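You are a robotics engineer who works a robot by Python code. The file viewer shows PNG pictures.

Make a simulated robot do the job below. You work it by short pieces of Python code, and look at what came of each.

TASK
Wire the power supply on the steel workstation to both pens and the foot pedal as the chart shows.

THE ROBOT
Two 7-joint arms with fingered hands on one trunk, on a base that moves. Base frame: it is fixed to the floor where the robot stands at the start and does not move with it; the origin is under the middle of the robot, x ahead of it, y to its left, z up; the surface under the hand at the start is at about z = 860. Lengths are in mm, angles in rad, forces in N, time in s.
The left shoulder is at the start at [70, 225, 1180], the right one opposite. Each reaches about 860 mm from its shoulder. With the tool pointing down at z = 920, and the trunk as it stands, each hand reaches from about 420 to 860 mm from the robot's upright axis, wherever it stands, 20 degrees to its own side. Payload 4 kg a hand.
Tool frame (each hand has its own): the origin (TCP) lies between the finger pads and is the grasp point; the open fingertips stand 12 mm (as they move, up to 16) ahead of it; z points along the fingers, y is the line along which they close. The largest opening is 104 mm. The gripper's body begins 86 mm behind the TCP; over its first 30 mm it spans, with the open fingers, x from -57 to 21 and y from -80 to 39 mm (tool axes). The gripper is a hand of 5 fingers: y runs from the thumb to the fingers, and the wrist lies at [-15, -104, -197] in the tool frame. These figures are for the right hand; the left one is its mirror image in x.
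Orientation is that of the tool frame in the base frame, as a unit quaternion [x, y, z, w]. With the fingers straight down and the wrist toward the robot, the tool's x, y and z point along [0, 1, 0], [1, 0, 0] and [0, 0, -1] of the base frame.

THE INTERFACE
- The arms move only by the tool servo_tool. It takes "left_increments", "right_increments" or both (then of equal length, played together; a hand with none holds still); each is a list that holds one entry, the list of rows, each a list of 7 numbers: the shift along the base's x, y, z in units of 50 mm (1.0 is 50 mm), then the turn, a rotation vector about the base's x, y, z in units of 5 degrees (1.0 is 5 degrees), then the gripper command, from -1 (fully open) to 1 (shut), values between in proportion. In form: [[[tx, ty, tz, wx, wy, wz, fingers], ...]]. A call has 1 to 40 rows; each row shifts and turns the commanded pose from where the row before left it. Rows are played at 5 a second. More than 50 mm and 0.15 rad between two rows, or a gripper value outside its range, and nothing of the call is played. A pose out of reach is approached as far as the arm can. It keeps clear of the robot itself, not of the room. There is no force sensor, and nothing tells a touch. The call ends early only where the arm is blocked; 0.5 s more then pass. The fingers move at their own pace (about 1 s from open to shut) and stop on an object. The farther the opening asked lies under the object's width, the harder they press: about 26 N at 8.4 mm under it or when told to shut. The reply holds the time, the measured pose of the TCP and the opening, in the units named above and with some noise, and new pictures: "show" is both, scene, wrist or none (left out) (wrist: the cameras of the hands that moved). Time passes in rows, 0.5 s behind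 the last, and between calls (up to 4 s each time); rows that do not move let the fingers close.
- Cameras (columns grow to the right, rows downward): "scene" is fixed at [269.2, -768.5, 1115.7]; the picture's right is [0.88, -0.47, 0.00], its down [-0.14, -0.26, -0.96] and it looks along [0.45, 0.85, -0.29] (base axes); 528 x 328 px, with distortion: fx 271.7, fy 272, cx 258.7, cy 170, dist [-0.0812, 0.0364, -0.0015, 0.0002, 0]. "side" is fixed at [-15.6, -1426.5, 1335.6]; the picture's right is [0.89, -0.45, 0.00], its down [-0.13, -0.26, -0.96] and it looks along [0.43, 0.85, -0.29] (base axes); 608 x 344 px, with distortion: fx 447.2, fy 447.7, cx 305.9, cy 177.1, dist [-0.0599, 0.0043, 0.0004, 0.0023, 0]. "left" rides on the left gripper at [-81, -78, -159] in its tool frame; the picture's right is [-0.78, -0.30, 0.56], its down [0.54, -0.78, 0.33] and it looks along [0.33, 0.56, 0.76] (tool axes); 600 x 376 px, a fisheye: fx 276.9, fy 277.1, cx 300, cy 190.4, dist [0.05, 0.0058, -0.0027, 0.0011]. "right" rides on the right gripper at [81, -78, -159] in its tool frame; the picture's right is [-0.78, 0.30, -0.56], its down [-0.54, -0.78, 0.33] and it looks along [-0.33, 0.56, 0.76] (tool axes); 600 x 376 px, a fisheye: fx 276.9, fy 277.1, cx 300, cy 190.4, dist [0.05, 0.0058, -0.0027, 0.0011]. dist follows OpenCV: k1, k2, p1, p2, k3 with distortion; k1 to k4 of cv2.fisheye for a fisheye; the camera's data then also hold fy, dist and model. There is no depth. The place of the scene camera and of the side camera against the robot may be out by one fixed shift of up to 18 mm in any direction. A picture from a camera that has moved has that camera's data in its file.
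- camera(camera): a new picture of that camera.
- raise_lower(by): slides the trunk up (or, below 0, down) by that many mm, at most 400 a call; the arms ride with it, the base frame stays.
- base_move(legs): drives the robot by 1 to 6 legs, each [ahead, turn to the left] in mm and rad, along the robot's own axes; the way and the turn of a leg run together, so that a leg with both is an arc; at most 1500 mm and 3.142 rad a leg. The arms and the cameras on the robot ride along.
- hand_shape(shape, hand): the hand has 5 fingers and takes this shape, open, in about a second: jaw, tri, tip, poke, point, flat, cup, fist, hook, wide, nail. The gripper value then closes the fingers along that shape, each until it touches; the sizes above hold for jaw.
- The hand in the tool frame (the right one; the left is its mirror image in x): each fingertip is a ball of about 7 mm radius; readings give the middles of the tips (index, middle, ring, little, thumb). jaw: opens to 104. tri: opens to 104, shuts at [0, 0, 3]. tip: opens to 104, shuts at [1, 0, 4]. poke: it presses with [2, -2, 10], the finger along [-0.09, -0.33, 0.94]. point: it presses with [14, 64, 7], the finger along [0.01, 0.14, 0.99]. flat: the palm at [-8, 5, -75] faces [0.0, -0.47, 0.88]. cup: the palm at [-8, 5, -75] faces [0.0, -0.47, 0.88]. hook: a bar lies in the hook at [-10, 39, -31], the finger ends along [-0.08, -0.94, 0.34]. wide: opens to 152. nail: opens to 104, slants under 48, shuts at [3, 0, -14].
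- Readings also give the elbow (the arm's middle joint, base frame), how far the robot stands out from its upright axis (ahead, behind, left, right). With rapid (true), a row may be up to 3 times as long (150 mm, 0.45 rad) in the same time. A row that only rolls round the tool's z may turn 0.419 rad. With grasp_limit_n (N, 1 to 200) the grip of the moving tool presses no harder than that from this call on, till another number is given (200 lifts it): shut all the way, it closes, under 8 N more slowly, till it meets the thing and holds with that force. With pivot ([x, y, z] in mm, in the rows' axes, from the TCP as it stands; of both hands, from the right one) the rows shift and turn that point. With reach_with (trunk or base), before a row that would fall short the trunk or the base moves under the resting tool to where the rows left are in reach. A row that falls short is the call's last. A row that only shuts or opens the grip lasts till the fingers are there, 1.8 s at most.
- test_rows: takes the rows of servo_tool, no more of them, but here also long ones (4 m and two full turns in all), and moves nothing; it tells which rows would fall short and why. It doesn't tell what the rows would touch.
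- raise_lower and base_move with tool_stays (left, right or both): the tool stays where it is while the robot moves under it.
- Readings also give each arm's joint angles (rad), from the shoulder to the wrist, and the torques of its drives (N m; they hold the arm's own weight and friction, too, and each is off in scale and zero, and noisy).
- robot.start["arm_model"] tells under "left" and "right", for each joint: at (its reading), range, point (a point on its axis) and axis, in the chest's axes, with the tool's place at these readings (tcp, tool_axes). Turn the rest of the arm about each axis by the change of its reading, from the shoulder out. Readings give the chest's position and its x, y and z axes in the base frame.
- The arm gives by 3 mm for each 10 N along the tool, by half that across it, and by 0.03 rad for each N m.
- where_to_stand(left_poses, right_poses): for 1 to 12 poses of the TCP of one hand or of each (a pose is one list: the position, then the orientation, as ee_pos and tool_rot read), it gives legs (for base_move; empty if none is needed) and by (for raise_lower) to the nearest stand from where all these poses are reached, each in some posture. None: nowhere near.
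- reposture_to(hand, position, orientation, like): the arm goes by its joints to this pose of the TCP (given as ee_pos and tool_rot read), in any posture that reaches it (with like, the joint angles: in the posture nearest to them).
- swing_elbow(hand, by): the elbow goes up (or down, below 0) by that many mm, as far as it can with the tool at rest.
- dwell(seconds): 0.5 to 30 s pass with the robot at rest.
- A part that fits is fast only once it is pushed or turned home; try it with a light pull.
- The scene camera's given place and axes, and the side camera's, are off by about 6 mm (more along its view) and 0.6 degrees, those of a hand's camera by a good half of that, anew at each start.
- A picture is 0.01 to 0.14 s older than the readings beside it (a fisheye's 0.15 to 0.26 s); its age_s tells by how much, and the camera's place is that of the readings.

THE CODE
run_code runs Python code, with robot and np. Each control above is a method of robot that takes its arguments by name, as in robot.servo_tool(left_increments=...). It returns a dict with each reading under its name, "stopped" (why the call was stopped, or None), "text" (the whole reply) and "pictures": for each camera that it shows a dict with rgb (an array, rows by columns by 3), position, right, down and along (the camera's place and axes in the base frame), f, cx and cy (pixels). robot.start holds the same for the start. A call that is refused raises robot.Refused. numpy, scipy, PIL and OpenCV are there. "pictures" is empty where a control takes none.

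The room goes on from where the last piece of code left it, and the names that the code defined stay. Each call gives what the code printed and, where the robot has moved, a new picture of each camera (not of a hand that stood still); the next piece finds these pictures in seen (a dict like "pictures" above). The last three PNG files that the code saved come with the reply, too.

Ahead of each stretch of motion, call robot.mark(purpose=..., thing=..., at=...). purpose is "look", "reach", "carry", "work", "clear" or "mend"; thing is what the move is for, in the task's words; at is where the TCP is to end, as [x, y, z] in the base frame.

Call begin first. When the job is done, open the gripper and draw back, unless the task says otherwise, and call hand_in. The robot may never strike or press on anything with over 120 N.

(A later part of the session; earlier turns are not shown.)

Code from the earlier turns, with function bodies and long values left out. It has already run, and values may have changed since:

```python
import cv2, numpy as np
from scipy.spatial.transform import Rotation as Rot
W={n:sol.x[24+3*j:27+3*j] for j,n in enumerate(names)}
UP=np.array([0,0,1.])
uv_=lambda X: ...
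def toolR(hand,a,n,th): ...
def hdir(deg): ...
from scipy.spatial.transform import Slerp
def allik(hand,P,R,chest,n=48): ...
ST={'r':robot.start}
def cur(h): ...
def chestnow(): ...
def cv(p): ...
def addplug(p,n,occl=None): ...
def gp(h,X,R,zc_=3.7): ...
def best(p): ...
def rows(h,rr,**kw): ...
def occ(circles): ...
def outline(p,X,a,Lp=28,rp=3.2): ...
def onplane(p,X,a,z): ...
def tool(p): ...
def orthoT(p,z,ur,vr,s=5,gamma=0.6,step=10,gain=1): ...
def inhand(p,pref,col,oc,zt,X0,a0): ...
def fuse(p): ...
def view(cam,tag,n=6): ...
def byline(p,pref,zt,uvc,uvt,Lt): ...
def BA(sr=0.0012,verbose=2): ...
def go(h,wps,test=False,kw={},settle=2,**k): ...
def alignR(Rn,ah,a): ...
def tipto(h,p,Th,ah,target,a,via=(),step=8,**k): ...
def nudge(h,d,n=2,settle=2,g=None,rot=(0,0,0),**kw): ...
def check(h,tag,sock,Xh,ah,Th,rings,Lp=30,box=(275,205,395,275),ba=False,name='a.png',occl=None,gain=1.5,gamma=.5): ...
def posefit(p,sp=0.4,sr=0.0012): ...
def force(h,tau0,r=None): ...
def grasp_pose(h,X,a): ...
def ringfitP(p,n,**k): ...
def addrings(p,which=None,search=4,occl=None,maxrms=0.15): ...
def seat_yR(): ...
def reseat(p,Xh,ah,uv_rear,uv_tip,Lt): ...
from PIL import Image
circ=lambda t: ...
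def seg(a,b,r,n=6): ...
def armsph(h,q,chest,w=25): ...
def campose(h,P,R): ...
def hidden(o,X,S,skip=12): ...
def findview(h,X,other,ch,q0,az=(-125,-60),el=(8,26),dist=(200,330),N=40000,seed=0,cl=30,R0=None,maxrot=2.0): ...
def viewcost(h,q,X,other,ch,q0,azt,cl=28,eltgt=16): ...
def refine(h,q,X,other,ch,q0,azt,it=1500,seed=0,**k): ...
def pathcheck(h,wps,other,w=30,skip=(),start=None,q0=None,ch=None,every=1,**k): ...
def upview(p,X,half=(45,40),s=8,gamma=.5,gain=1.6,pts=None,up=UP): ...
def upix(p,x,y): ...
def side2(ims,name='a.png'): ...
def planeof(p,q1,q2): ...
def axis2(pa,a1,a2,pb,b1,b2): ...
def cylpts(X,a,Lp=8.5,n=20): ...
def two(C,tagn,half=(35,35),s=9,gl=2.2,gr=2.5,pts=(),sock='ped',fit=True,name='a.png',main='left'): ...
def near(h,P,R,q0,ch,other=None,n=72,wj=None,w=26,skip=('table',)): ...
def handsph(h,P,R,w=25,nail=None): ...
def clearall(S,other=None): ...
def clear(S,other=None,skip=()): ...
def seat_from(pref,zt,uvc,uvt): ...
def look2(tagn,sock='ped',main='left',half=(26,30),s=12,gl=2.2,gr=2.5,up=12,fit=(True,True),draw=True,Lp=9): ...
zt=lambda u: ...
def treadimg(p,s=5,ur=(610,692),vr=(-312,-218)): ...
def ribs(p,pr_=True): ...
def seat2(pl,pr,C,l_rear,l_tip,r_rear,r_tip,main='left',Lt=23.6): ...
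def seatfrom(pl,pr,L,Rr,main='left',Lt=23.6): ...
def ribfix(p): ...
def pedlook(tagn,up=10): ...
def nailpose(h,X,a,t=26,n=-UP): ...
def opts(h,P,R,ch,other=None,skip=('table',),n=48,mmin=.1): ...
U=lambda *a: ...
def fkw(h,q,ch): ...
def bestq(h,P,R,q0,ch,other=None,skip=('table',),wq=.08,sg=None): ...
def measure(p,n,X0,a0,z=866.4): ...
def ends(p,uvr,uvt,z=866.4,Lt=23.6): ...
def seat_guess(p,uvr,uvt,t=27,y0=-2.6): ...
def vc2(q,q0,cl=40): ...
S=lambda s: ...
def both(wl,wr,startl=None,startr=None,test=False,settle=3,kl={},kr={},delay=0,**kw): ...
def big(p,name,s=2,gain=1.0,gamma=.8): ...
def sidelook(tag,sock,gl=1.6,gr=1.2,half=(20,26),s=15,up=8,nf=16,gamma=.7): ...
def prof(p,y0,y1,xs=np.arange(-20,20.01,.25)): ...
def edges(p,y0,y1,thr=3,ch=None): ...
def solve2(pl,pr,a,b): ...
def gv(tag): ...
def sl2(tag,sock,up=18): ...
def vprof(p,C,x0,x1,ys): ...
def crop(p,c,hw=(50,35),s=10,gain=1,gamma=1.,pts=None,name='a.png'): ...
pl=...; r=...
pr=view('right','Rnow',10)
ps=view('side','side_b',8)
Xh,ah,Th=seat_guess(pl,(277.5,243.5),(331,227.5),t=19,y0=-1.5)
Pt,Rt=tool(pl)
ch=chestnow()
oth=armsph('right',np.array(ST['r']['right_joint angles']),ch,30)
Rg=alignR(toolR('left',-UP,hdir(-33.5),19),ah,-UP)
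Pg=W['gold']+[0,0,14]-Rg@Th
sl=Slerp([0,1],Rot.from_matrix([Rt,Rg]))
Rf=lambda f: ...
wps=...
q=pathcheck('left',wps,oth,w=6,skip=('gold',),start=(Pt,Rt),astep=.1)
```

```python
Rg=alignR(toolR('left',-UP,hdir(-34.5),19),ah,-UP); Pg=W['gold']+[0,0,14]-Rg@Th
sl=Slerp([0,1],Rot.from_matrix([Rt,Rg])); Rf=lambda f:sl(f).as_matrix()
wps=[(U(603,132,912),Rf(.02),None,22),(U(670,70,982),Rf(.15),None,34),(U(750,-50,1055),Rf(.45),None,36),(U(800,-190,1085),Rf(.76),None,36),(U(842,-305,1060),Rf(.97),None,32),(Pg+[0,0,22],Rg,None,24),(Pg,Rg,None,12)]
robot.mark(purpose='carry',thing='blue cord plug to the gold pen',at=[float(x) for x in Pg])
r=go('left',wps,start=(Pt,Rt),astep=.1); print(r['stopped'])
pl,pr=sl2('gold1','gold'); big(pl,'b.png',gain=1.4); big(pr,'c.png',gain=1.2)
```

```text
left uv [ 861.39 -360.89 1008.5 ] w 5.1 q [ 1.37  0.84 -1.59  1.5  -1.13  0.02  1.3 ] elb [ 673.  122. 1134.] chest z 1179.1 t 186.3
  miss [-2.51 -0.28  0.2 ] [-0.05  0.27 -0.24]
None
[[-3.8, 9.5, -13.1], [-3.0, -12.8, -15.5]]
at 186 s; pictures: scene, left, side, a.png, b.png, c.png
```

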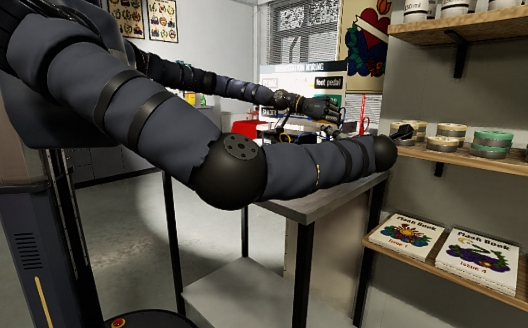

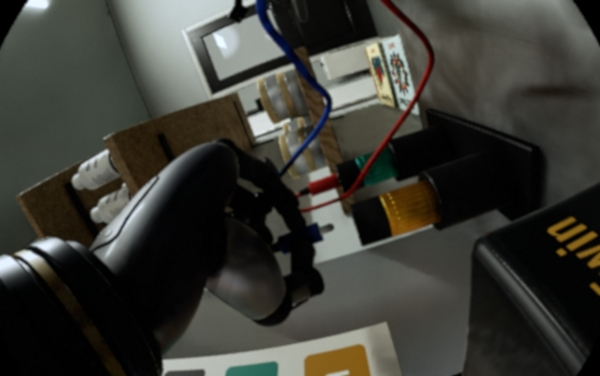

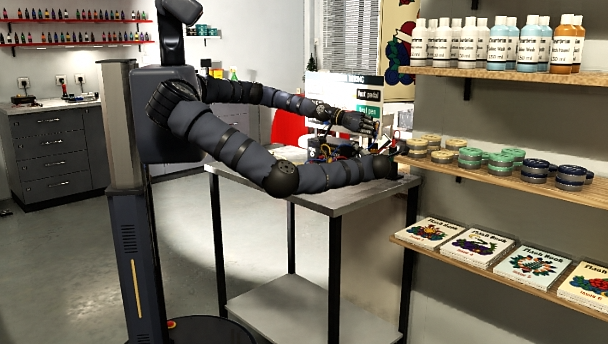

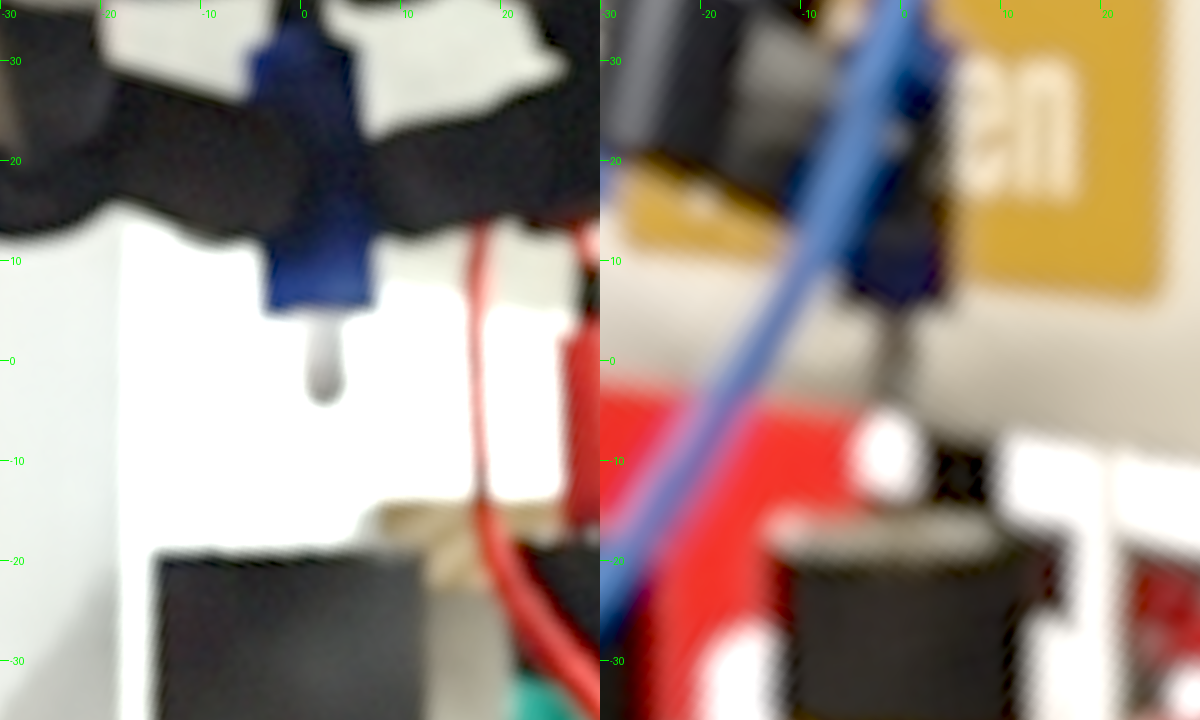

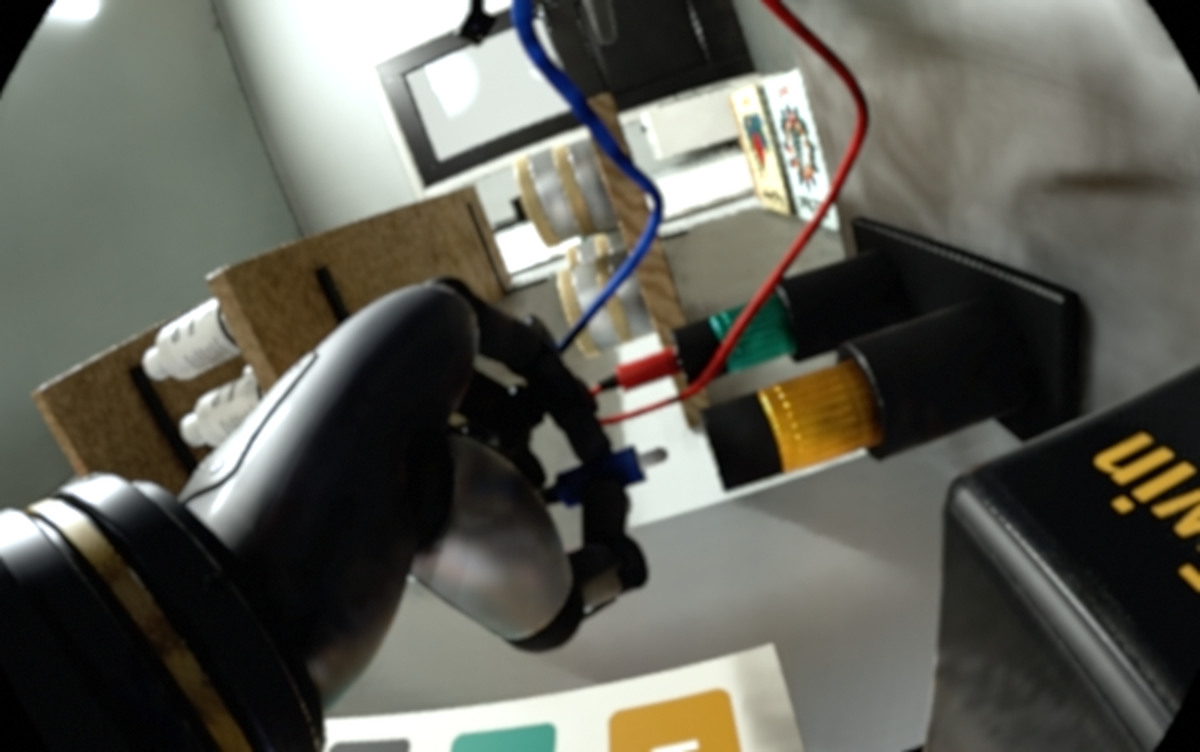

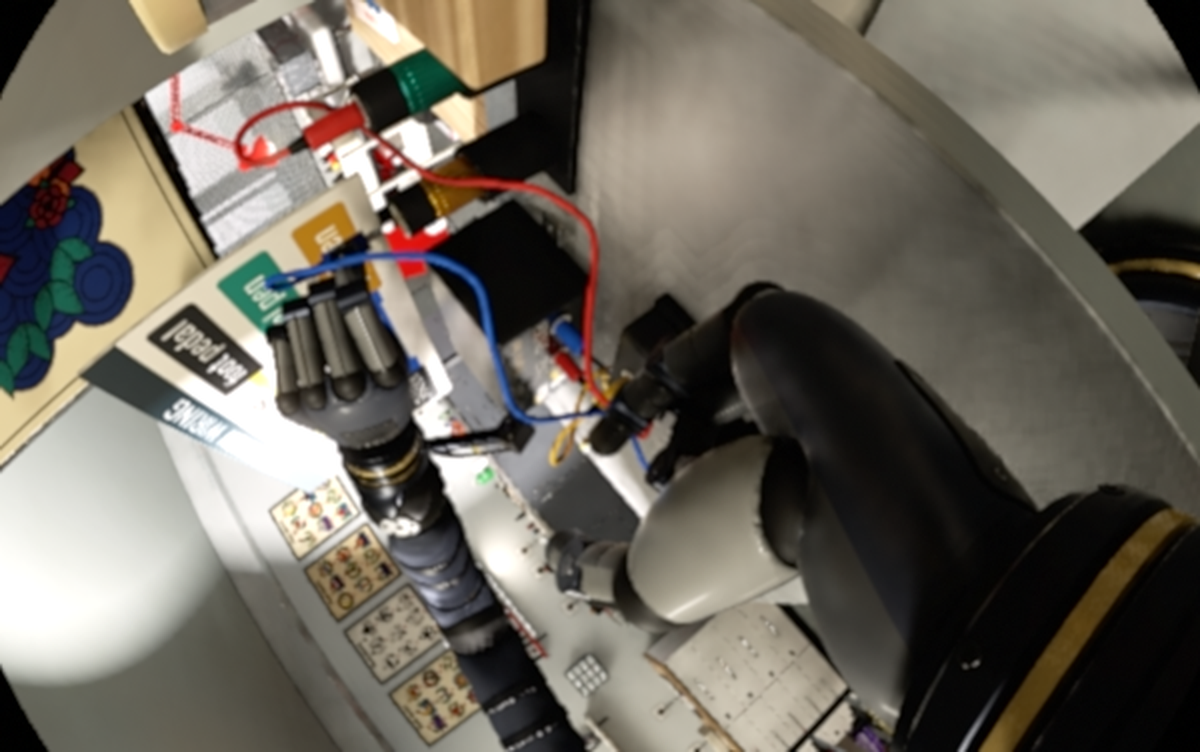

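```python
pl,pr=sidelook('gold2','gold',gl=1.5,gr=1.1,half=(20,32),s=13,up=18,nf=24)
for nm,p in (('L',pl),('R',pr)):
    for y in [(28,30),(7,10),(0,3),(-3,-1),(-18.5,-17),(-23,-21),(-30,-26),(-38,-34)]: print(nm,y,edges(p,*y,thr=8))
upview(pl,W['teal']+[0,0,8],(22,26),16,gain=2.2,gamma=.6).save('b.png'); print(np.degrees(np.arcsin((cv(pl)['position']-W['teal'])[2]/np.linalg.norm(cv(pl)['position']-W['teal']))))
```

```text
e1 [-0.85 -0.53  0.  ] [ 0.77 -0.64  0.  ] cam el [0.9, 9.1]
L (28, 30) [(-14.89, 8), (-13.85, 8), (-5.56, -31), (6.13, 36)]
L (7, 10) [(-17.28, 39), (-4.27, -71), (7.56, 41), (16.36, -32), (18.22, 31)]
L (0, 3) [(-17.38, 42), (-0.08, -43), (4.59, 59), (16.44, -69), (18.3, 69)]
L (-3, -1) [(-17.35, 45), (0.12, -62), (4.71, 67), (16.63, -68), (18.43, 67)]
L (-18.5, -17) [(-17.57, 45), (-15.0, -15), (-8.24, 10), (4.56, -24), (5.16, -24), (7.24, -8), (7.79, -8), (17.36, -12), (19.1, 12)]
L (-23, -21) [(-17.64, 51), (-15.22, -70), (12.7, 15), (19.05, -12)]
L (-30, -26) [(-17.78, 53), (-15.24, -70), (12.79, 9)]
L (-38, -34) [(-17.86, 47), (-15.33, -66), (12.8, 20)]
R (28, 30) [(-15.69, 18), (-4.67, 13), (-1.09, -18), (5.74, 44), (9.73, -21), (12.08, 16), (16.77, -23)]
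R (7, 10) [(-12.22, -19), (-6.39, -25), (5.5, 31)]
R (0, 3) [(-16.33, -18), (-15.38, -20), (-11.55, 23), (-2.6, -31), (1.54, 33), (2.14, 32)]
R (-3, -1) [(-17.65, -12), (-16.85, -13), (-13.44, 13), (-3.08, -16), (1.82, 20)]
R (-18.5, -17) [(-12.5, 15), (-9.92, -13), (8.94, -21), (17.34, 62)]
R (-23, -21) [(-13.34, -19), (17.33, 75)]
R (-30, -26) [(-18.51, 30), (-13.1, -62), (13.24, 60), (17.71, 22)]
R (-38, -34) [(-19.37, 54), (-13.15, -69), (13.34, 65), (17.51, 17)]
0.6228354410042672
at 186 s; pictures: a.png, b.png
```

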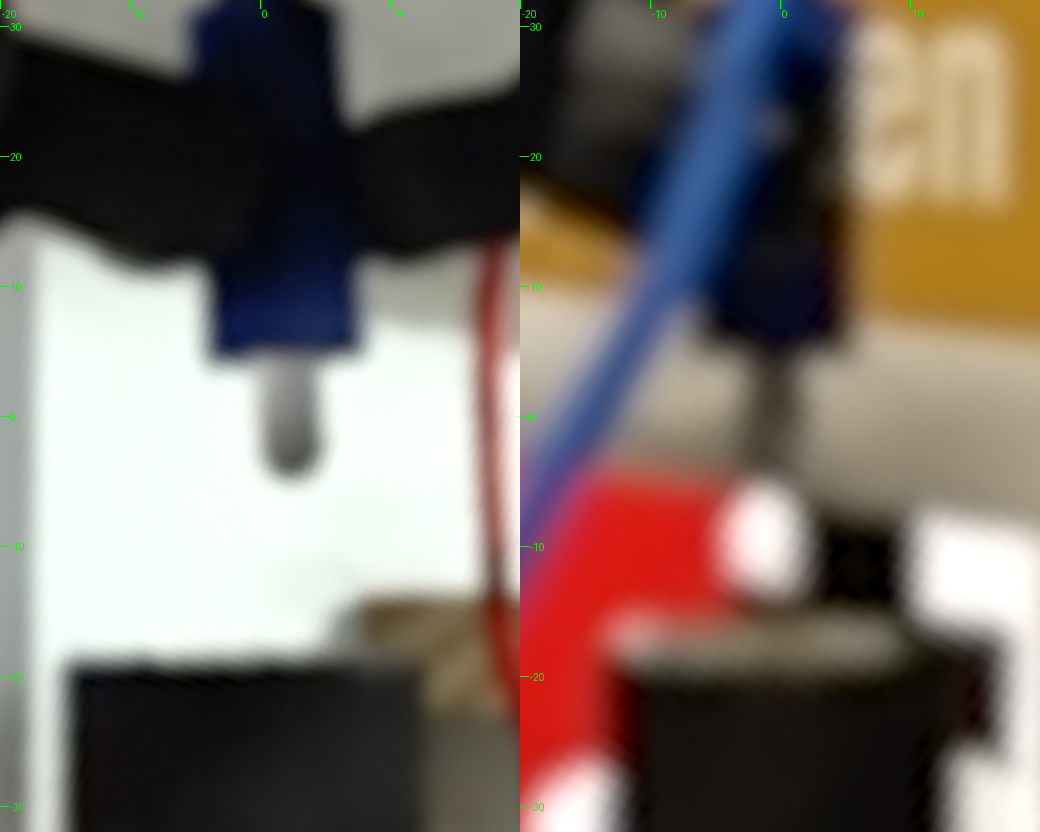

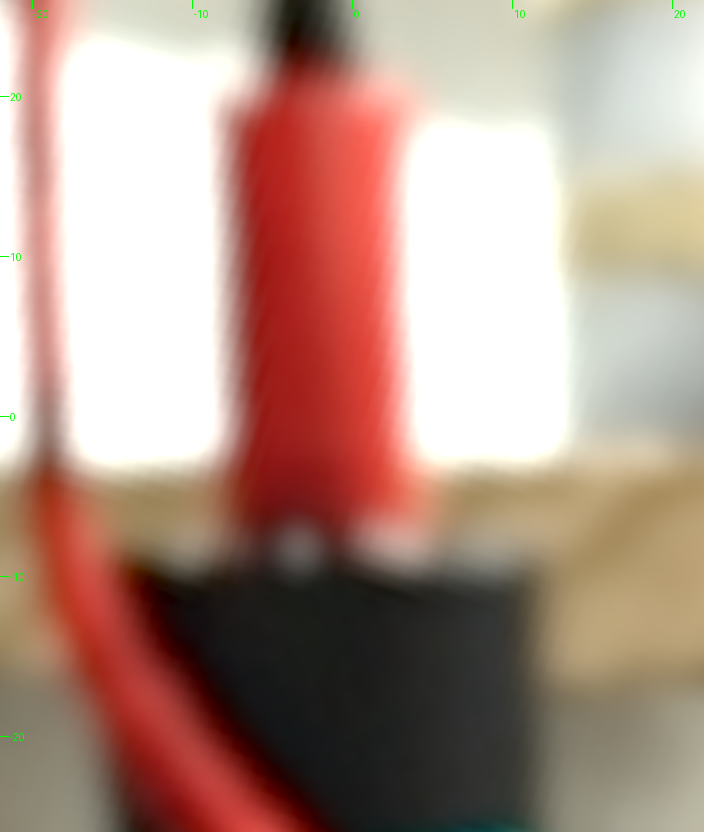

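```python
pl=view('left','Lgold2b',40)
side2([upview(pl,W['gold']+[0,0,2],(18,10),30,gain=1.5,gamma=.8),],'a.png')
side2([upview(pl,W['teal']+[0,0,2],(18,10),30,gain=2.2,gamma=.8),],'b.png')
ys=np.arange(-8,6,.5); print(ys)
for C,xs in ((W['gold']+[0,0,2],[(-8,-5),(-4,0),(0,3),(-14,-11.5)]),(W['teal']+[0,0,2],[(-7,-5),(-4,-1),(0,3),(4.5,6.5),(8.5,10.5)])):
    for x in xs:
        a=vprof(pl,C,*x,ys); print(x,a[:,0].round().astype(int),'\n      ',a[:,1].round().astype(int))
```

```text
[-8.  -7.5 -7.  -6.5 -6.  -5.5 -5.  -4.5 -4.  -3.5 -3.  -2.5 -2.  -1.5 -1.  -0.5  0.   0.5  1.   1.5  2.   2.5  3.   3.5  4.   4.5  5.   5.5]
(-8, -5) [  3   3   3   3   3   3   2   1   3  19  50  89 126 151 161 163 162 161 161 161 161 161 161 161 161 161 162 162] 
       [  3   3   3   3   3   3   2   1   4  21  53  93 131 158 170 172 172 171 171 171 171 171 171 171 171 171 171 171]
(-4, 0) [  3   3   3   3   3   3   2   1   3  16  43  78 113 140 156 162 163 162 161 161 161 161 161 161 162 162 162 162] 
       [  3   3   3   3   3   2   2   1   3  17  46  82 119 147 164 171 172 171 170 170 170 170 171 171 171 171 171 171]
(0, 3) [  5   4   4   4   4   4   3   3   2  11  33  66 101 132 152 161 162 160 158 157 156 156 157 157 157 157 158 160] 
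       [  5   5   4   4   4   4   3   3   3  12  36  69 107 139 160 169 170 169 167 165 165 165 166 166 166 166 167 169]
(-14, -11.5) [  5   6   6   6   5   5   5   4   6  21  50  85 120 146 158 161 161 160 161 161 161 161 161 161 161 161 161 161] 
       [  5   6   6   6   6   6   5   5   7  23  53  90 127 154 167 170 170 169 170 170 170 170 170 170 170 170 170 170]
(-7, -5) [ 3  3  3  3  3  3  3  4  5  8 12 16 19 21 23 26 29 32 35 37 39 41 42 44 46 48 49 50] 
       [ 3  3  3  3  3  3  3  3  3  5  7  8  8  7  6  4  3  3  3  3  3  3  4  5  7  8  9 10]
(-4, -1) [ 3  3  3  3  3  3  3  4  6 10 15 20 23 25 26 28 30 33 37 39 42 44 47 50 53 55 56 57] 
       [ 3  3  3  3  3  3  3  4  6  9 12 15 14 12  9  6  3  3  3  3  3  3  3  4  4  5  5  5]
(0, 3) [ 3  3  3  3  3  3  3  5 11 21 33 46 57 65 70 73 74 76 78 80 83 85 87 90 92 94 96 97] 
       [ 3  3  3  3  3  3  3  4  9 16 25 33 37 38 34 28 21 17 15 14 15 15 17 19 21 22 24 25]
(4.5, 6.5) [  6   6   6   5   5   5   6  10  18  28  38  48  55  62  66  70  72  74  77  81  90 104 120 137 153 164 171 174] 
       [  6   6   6   6   5   5   6  10  16  25  33  40  43  45  45  45  44  45  46  51  62  78  98 118 136 150 160 164]
(8.5, 10.5) [ 11  10  11  10  10  10  12  17  24  33  43  52  59  63  66  66  65  62  60  61  69  84 104 126 147 162 172 176] 
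       [ 10  10  10  10  10  10  12  16  23  32  40  47  52  54  55  54  52  49  47  49  58  74  97 122 146 164 176 182]
at 186 s; pictures: a.png, b.png
```

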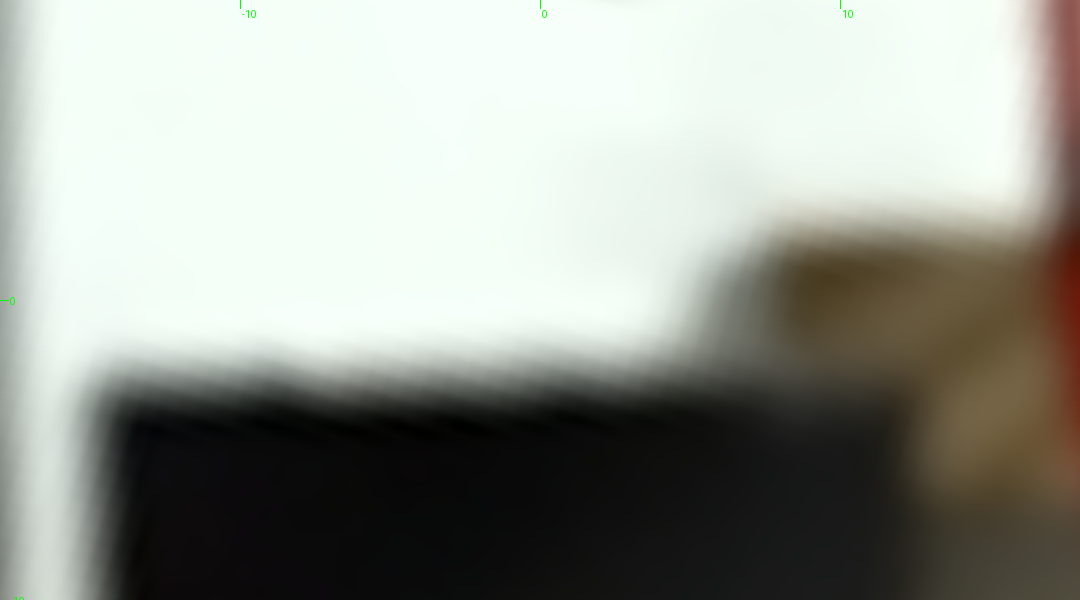

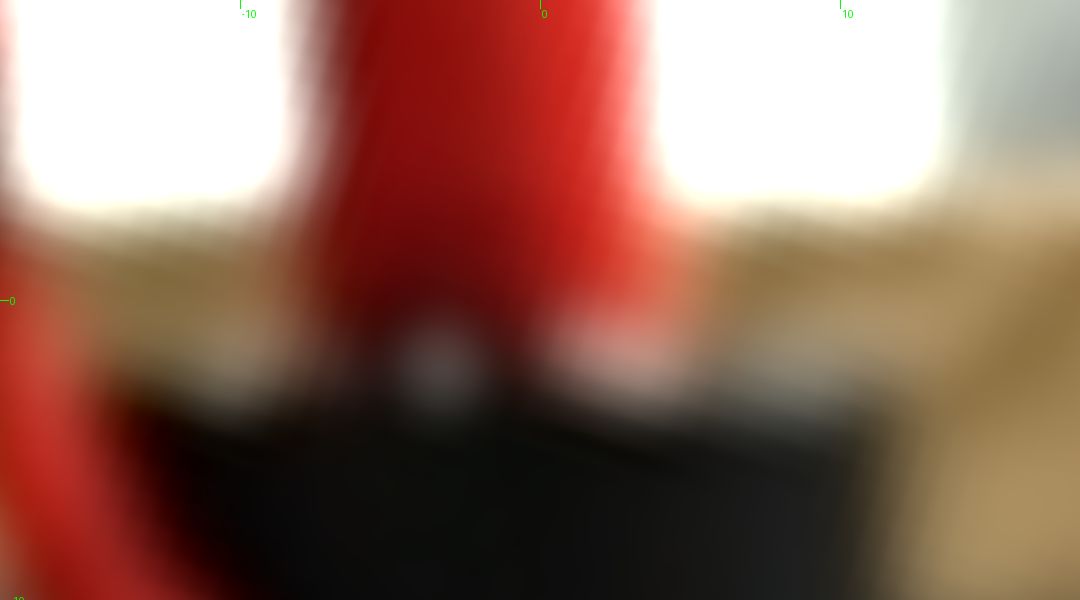

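```python
def vedges(p,C,x0,x1,y0,y1,thr=4,lum=True):
    ys=np.arange(y0,y1,.25); a=vprof(p,C,x0,x1,ys); g=a@[.3,.59,.11]; d=np.gradient(g,ys); out=[]
    for i in range(2,len(ys)-2):
        if abs(d[i])>thr and abs(d[i])>=abs(d[i-1]) and abs(d[i])>abs(d[i+1]):
            m=(np.abs(ys-ys[i])<1.6)&(np.sign(d)==np.sign(d[i])); out.append((round(float((ys[m]*d[m]).sum()/d[m].sum()),2),int(d[i])))
    return out
Cg=W['gold']+[0,0,18]; Ct=W['teal']+[0,0,18]
side2([upview(pl,Cg+[0,0,18],(14,24),18,gain=2.2,gamma=.6),upview(pl,Ct-[0,0,4],(14,24),18,gain=2.2,gamma=.6)])
Cb=Cg+[0,0,18]
for x in [(-4.5,-3.5),(-3,-1.5),(1,3),(3.5,5),(5.5,6.5)]: print('blue',x,vedges(pl,Cb,*x,-26,24))
for x in [(-12,-10),(-7.5,-6),(-4,-1),(1,2.5),(5.5,9)]: print('red',x,vedges(pl,Ct-[0,0,4],*x,-22,26,thr=3))
print(np.linalg.norm(cv(pl)['position']-Cb),np.linalg.norm(cv(pl)['position']-Ct))
```

```text
blue (-4.5, -3.5) [(-14.02, -46), (-13.87, -42), (-10.6, -6), (-9.87, -5), (-7.05, -23), (-6.81, -23), (13.82, 28), (19.49, -23), (19.65, -25)]
blue (-3, -1.5) [(-13.99, -71), (13.81, 5), (21.64, -4)]
blue (1, 3) [(-22.91, -63), (-20.05, 6), (-19.56, 5), (-18.52, 9), (-16.28, 4), (-13.15, -34), (15.32, 7), (15.42, 6), (18.48, -6), (20.65, 6), (22.7, -5)]
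blue (3.5, 5) [(-22.57, -41), (-19.08, 10), (-18.82, 9), (-18.31, 7), (-16.49, 6), (-13.53, -40), (-13.45, -39), (14.53, 34), (17.74, -28), (17.86, -29)]
blue (5.5, 6.5) [(-21.45, -6), (-19.02, 4), (-13.57, -71), (-13.4, -68), (5.42, 10), (5.75, 7), (6.37, 5), (8.64, 4), (14.0, 23), (17.09, -42)]
red (-12, -10) [(-21.22, -3), (-15.23, 19), (-8.73, 47), (13.04, -3), (15.68, -22), (16.18, -22)]
red (-7.5, -6) [(-15.13, 6), (-8.14, 7), (-5.04, -3), (13.48, 24), (13.77, 25), (17.11, -15), (17.29, -11)]
red (-4, -1) [(-15.48, 7), (-13.08, -4), (15.24, -10), (24.29, 19)]
red (1, 2.5) [(-15.23, 22), (-15.08, 21), (-12.29, -9), (-8.75, 4), (-8.23, 3), (-0.25, 4), (3.46, 3), (6.29, 3), (13.2, 11), (15.63, -3)]
red (5.5, 9) [(-15.62, 16), (-8.85, 45), (-8.59, 44), (11.11, -24)]
181.20007316305183 253.62120366716104
at 186 s; pictures: a.png
```

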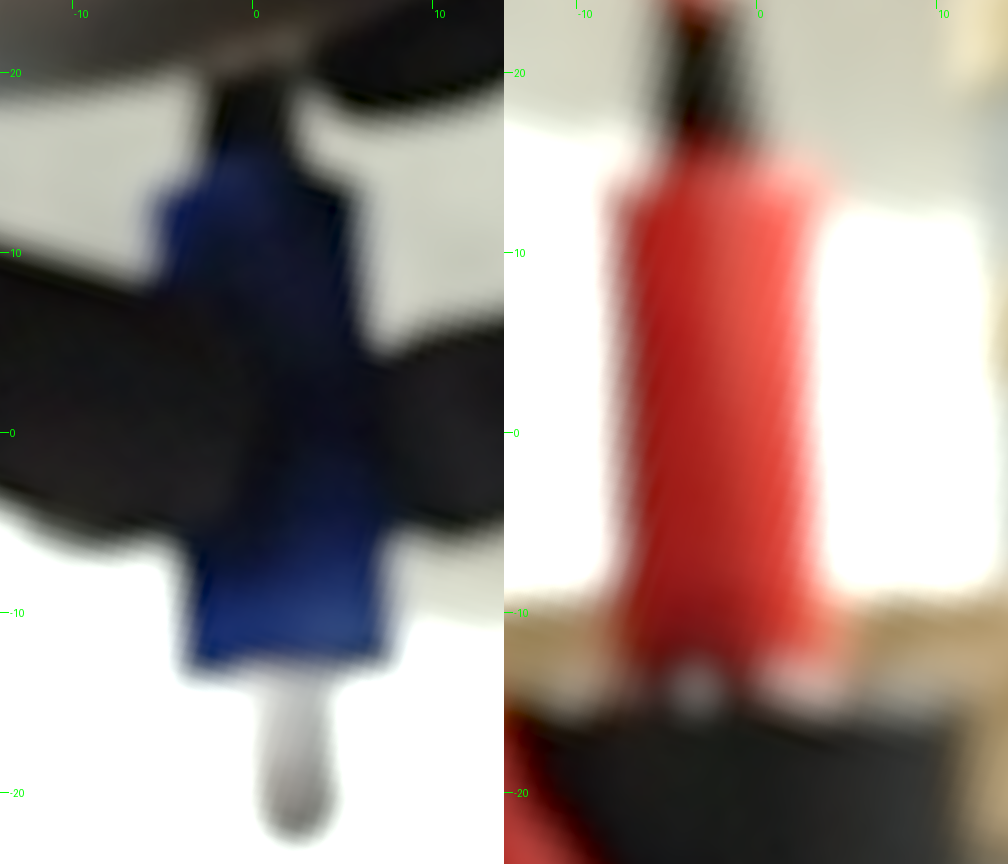

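```python
pl,pr=gv('Lgold2'),gv('Rgold2'); C=W['gold']+[0,0,18]; upview(pl,C,(2,2),2); upview(pr,C,(2,2),2)
off=solve2(pl,pr,3.84,-.65)+[0,0,13.8]; a=solve2(pl,pr,.069,-.012)-UP; a/=np.linalg.norm(a)
Pt,Rt=tool(pl); print(uv_(off),uv_(a))
Th=(W['gold']+off-Pt)@Rt; ah=a@Rt; Xh=Th-ah*23.2; print(Th,ah)
R0=alignR(Rt,ah,-UP); Pn=W['gold']+[0,0,-9]-R0@Th; print({k:int(v) for k,v in clearall(handsph('left',Pn,R0,6),oth).items() if v<45})
robot.mark(purpose='carry',thing='blue cord plug to the gold pen',at=[float(x) for x in W['gold']+[0,0,3.5]-R0@Th])
tipto('left',pl,Th,ah,W['gold']+[0,0,3.5],-UP,step=4,astep=.025,settle=2)
pl,pr=sidelook('gold3','gold',gl=1.5,gr=1.1,half=(20,32),s=13,up=14,nf=20)
for nm,p in (('L',pl),('R',pr)):
    for y in [(21,24),(1,4),(-6,-3),(-9,-7),(-20,-17),(-28,-24)]: print(nm,y,edges(p,*y,thr=10))
```

```text
[-2.94 -2.54 13.8 ] [-0.05 -0.05 -1.  ]
[-24.26  -1.73  -3.89] [-0.95 -0.05  0.31]
{'psu': 12, 'chart': 41, 'pblock': 44, 'yloop': 0, 'gold': 4}
left uv [ 863.95 -358.64  997.  ] w 5.1 q [ 1.46  0.83 -1.74  1.5  -1.12 -0.05  1.29] elb [ 676.  115. 1148.] chest z 1179.1 t 187.7
  miss [ 0.23  0.76 -1.86] [-0.24  0.08  0.36]
e1 [-0.86 -0.51  0.  ] [ 0.77 -0.64  0.  ] cam el [-2.3, 9.1]
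L (21, 24) [(-8.26, -32), (3.46, 35)]
L (1, 4) [(-19.53, 40), (-8.44, -73), (3.61, 66), (14.86, -63), (16.58, 58), (19.29, -13)]
L (-6, -3) [(-4.54, -41), (-0.06, 60), (15.22, -66), (17.04, 64)]
L (-9, -7) [(-4.69, -65), (-0.11, 71), (15.46, -73), (17.36, 73)]
L (-20, -17) [(-15.47, -70), (12.37, 22)]
L (-28, -24) [(-15.58, -70), (12.51, 12), (19.47, -13)]
R (21, 24) [(-14.22, 11), (-2.86, 20), (1.62, -16), (1.9, -16), (5.6, 44), (10.1, -16), (11.93, 10), (13.51, -10), (15.23, 13), (17.49, -28)]
R (1, 4) [(-8.45, -27), (-7.85, -28), (-4.45, -16), (-3.64, -18), (5.98, 51)]
R (-6, -3) [(-4.66, 32), (-1.73, -51), (2.91, -11), (5.35, 13), (10.34, 50), (19.54, -12)]
R (-9, -7) [(-11.94, -11), (-4.77, 13), (-1.9, -29), (10.31, 78)]
R (-20, -17) [(-18.14, -10), (-13.44, -20), (17.54, 76)]
R (-28, -24) [(-18.75, 53), (-13.03, -73), (13.36, 67)]
at 188 s; pictures: scene, left, side, a.png
```

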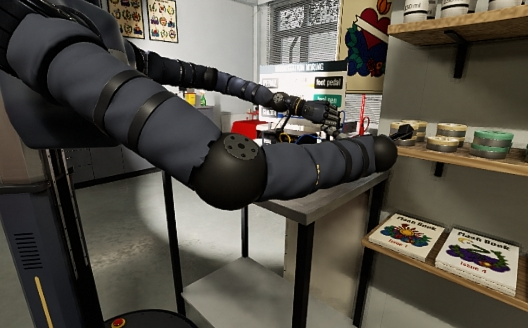

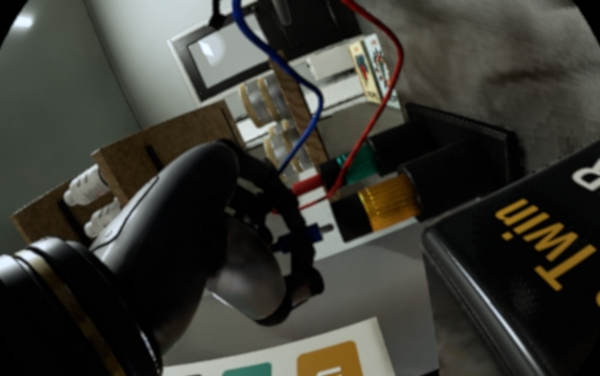

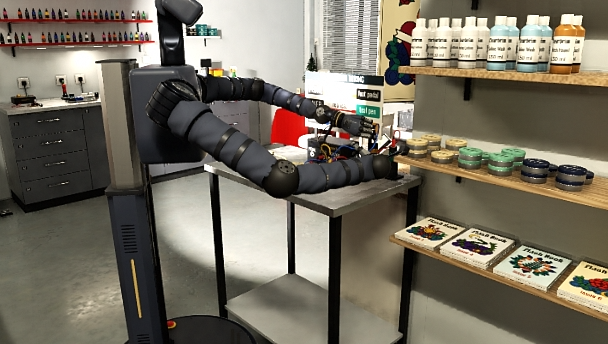

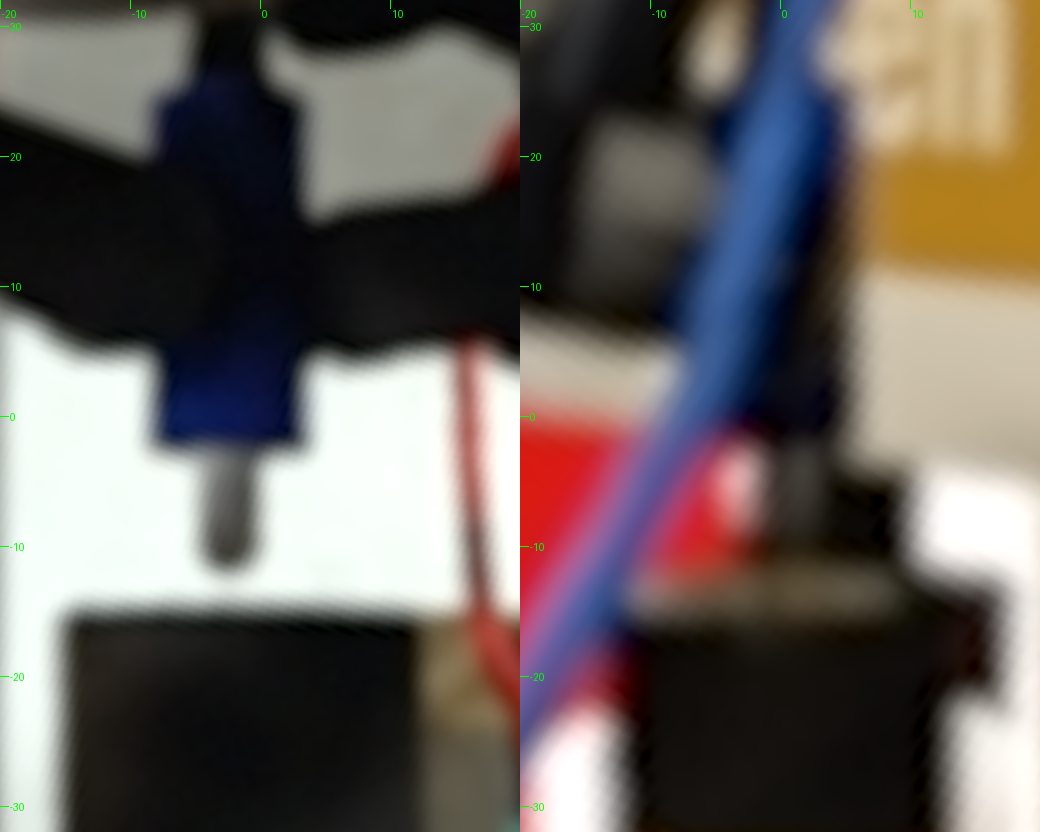

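```python
tau0=np.array(ST['r']['left_joint torques'])
P,R=cur('left')
robot.mark(purpose='work',thing='blue cord plug into the gold pen',at=[float(x) for x in (P+[0,0,-12])])
d=uv_(solve2(pl,pr,.7,-.2)); print(d)
r=nudge('left',d+[0,0,-2.2],n=2,settle=2); print(r['stopped'],force('left',tau0))
pl,pr=sidelook('gold4','gold',gl=1.5,gr=1.1,half=(20,32),s=13,up=14,nf=20)
for nm,p in (('L',pl),('R',pr)):
    for y in [(19,22),(-1,2),(-8,-5),(-11,-9),(-20,-17),(-28,-24)]: print(nm,y,edges(p,*y,thr=10))
```

```text
[-0.58 -0.39  0.  ]
left uv [ 864.62 -359.89  994.7 ] w 5.3 q [ 1.45  0.83 -1.74  1.5  -1.12 -0.05  1.29] elb [ 673.  117. 1145.] chest z 1179.1 t 188.6
None [ 0.28 -0.7  -0.73]
e1 [-0.86 -0.51  0.  ] [ 0.77 -0.64  0.  ] cam el [-3.1, 9.1]
L (19, 22) [(-7.88, -32), (3.77, 34), (18.42, -18)]
L (-1, 2) [(-19.33, 39), (-7.83, -66), (3.97, 61), (6.24, -11), (10.81, 11), (14.64, -61), (16.42, 62), (18.83, -24)]
L (-8, -5) [(-19.42, 42), (-8.22, -10), (-4.23, -51), (0.36, 57), (4.19, 19), (15.04, -64), (16.89, 65)]
L (-11, -9) [(-19.45, 41), (-4.17, -70), (0.19, 70), (15.3, -75), (17.16, 73)]
L (-20, -17) [(-19.62, 46), (-15.79, -78), (11.83, 25)]
L (-28, -24) [(-15.83, -69), (11.88, 17), (19.0, -19)]
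R (19, 22) [(-2.97, 23), (1.19, -16), (5.02, 24), (9.73, -10), (17.6, -15)]
R (-1, 2) [(-7.85, -26), (-4.38, -15), (-3.49, -18), (5.02, 52), (5.47, 52)]
R (-8, -5) [(-2.33, -24), (10.32, 73)]
R (-11, -9) [(-11.28, -10), (-3.26, -14), (10.4, 72)]
R (-20, -17) [(-16.14, -10), (-14.89, -13), (-13.72, -15), (17.46, 77)]
R (-28, -24) [(-18.14, 44), (-13.35, -71), (13.04, 67)]
at 189 s; pictures: scene, side, a.png
```

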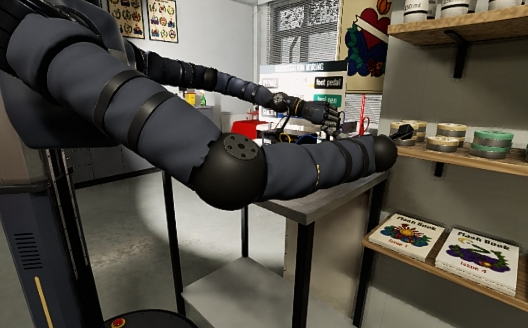

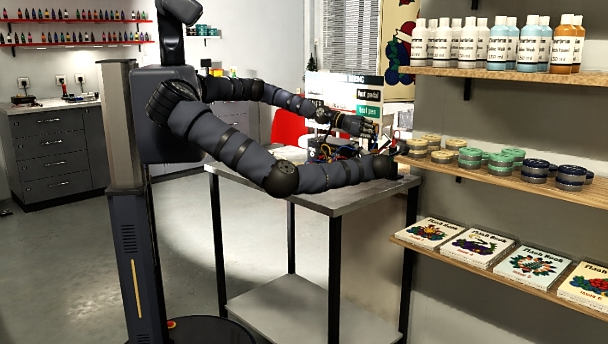

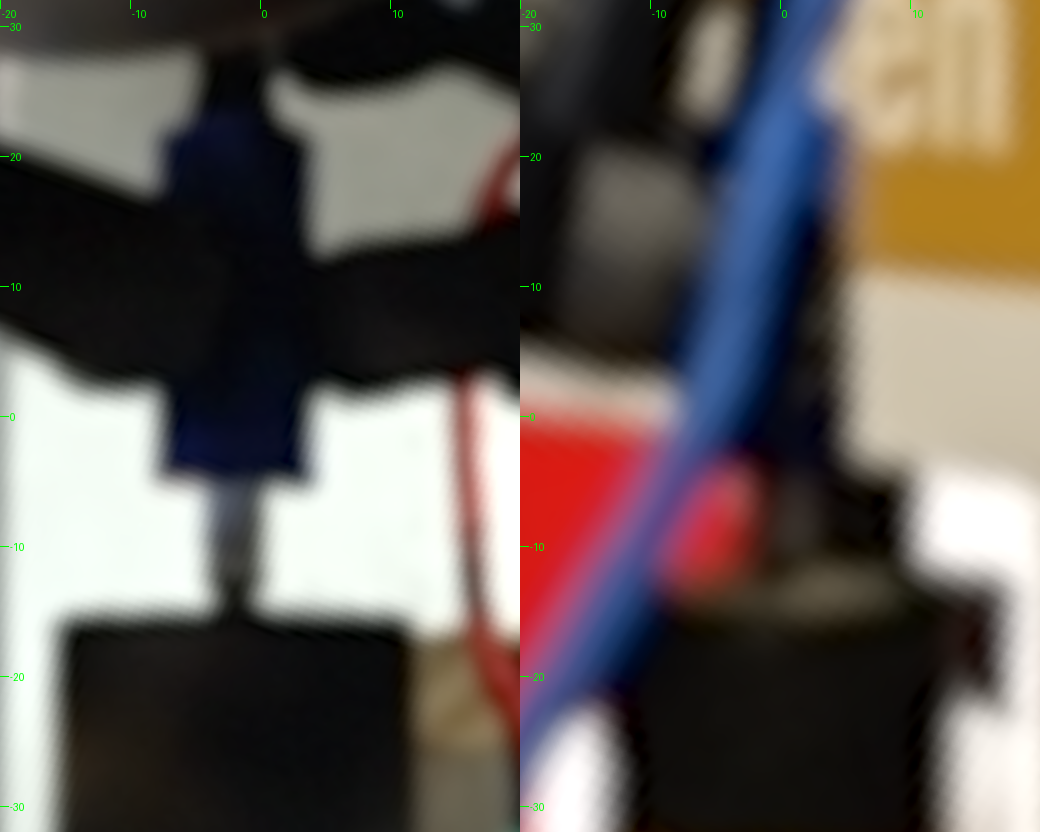

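```python
d=uv_(solve2(pl,pr,-.2,.3))
r=nudge('left',d+[0,0,-7],n=3,settle=2); print(r['stopped'],force('left',tau0))
pl,pr=sl2('gold5','gold')
```

```text
left uv [ 864.38 -359.29  990.5 ] w 5.2 q [ 1.41  0.83 -1.7   1.5  -1.14 -0.04  1.28] elb [ 673.  116. 1140.] chest z 1179.0 t 190.1
None [-1.48  2.27 -2.13]
[[-3.8, 9.5, -13.1], [-2.9, -12.5, -15.0]]
at 190 s; pictures: scene, left, side, a.png
```

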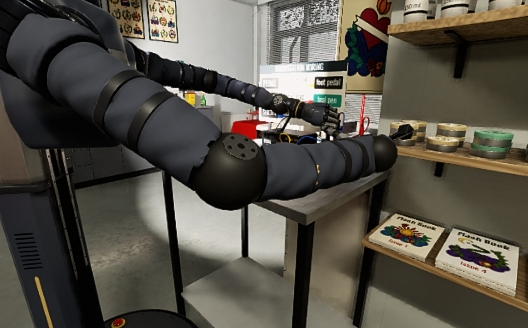

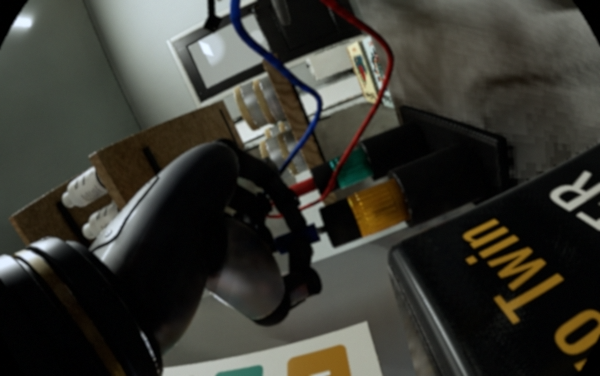

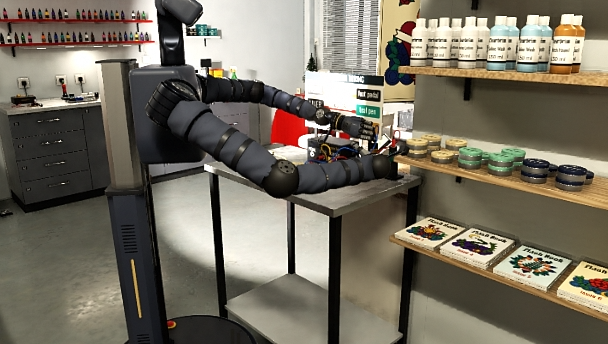

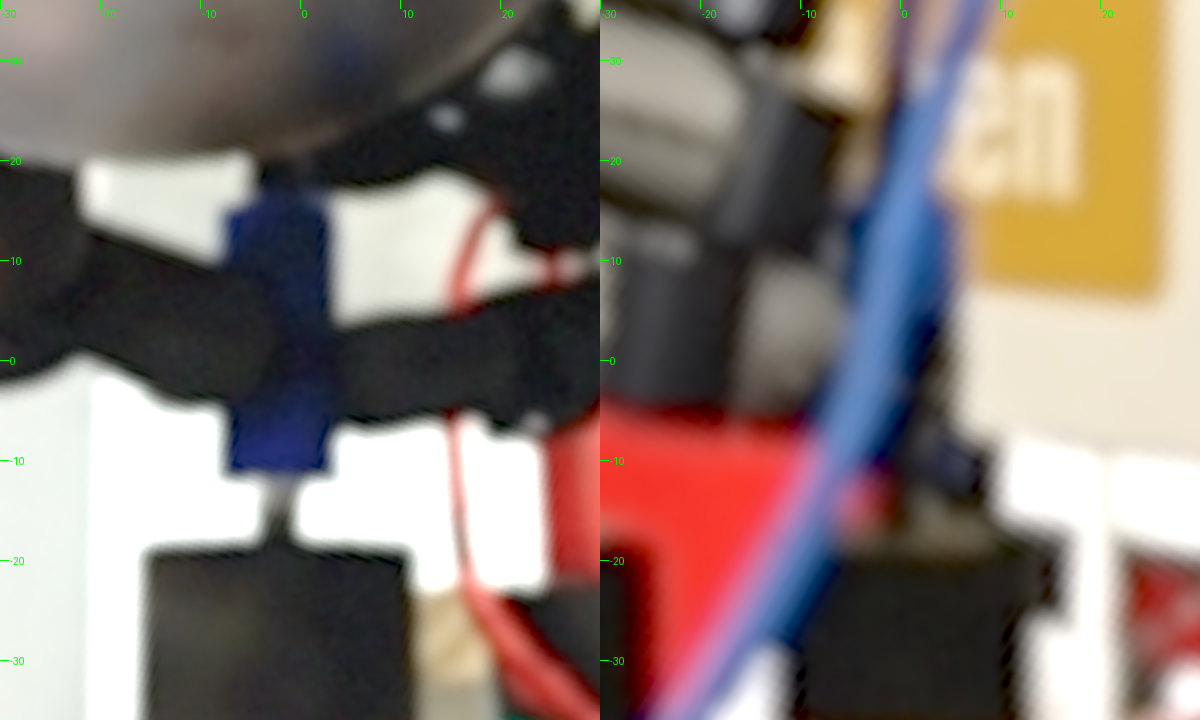

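```python
pl=view('left','Lgold5b',30); pr=view('right','Rgold5b',40); C=W['gold']+[0,0,16]
side2([upview(gv(t),C,(20,34),10,gain=2.2,gamma=.5) for t in ('Rgold2','Rgold4','Rgold5b')],'a.png')
side2([upview(gv(t),C,(20,34),10,gain=3.5,gamma=.5) for t in ('Lgold2','Lgold4','Lgold5b')],'b.png')
ps=view('scene','sc',20); pq=view('side','sd',20)
side2([upview(p,C,(30,40),10,gain=1.5,gamma=.6) for p in (ps,pq)],'c.png'); print(uv_(ps['uvw'][1]),uv_(pq['uvw'][1]))
```

```text
[ 0.48 -0.87  0.  ] [ 0.61 -0.79  0.  ]
at 190 s; pictures: a.png, b.png, c.png
```

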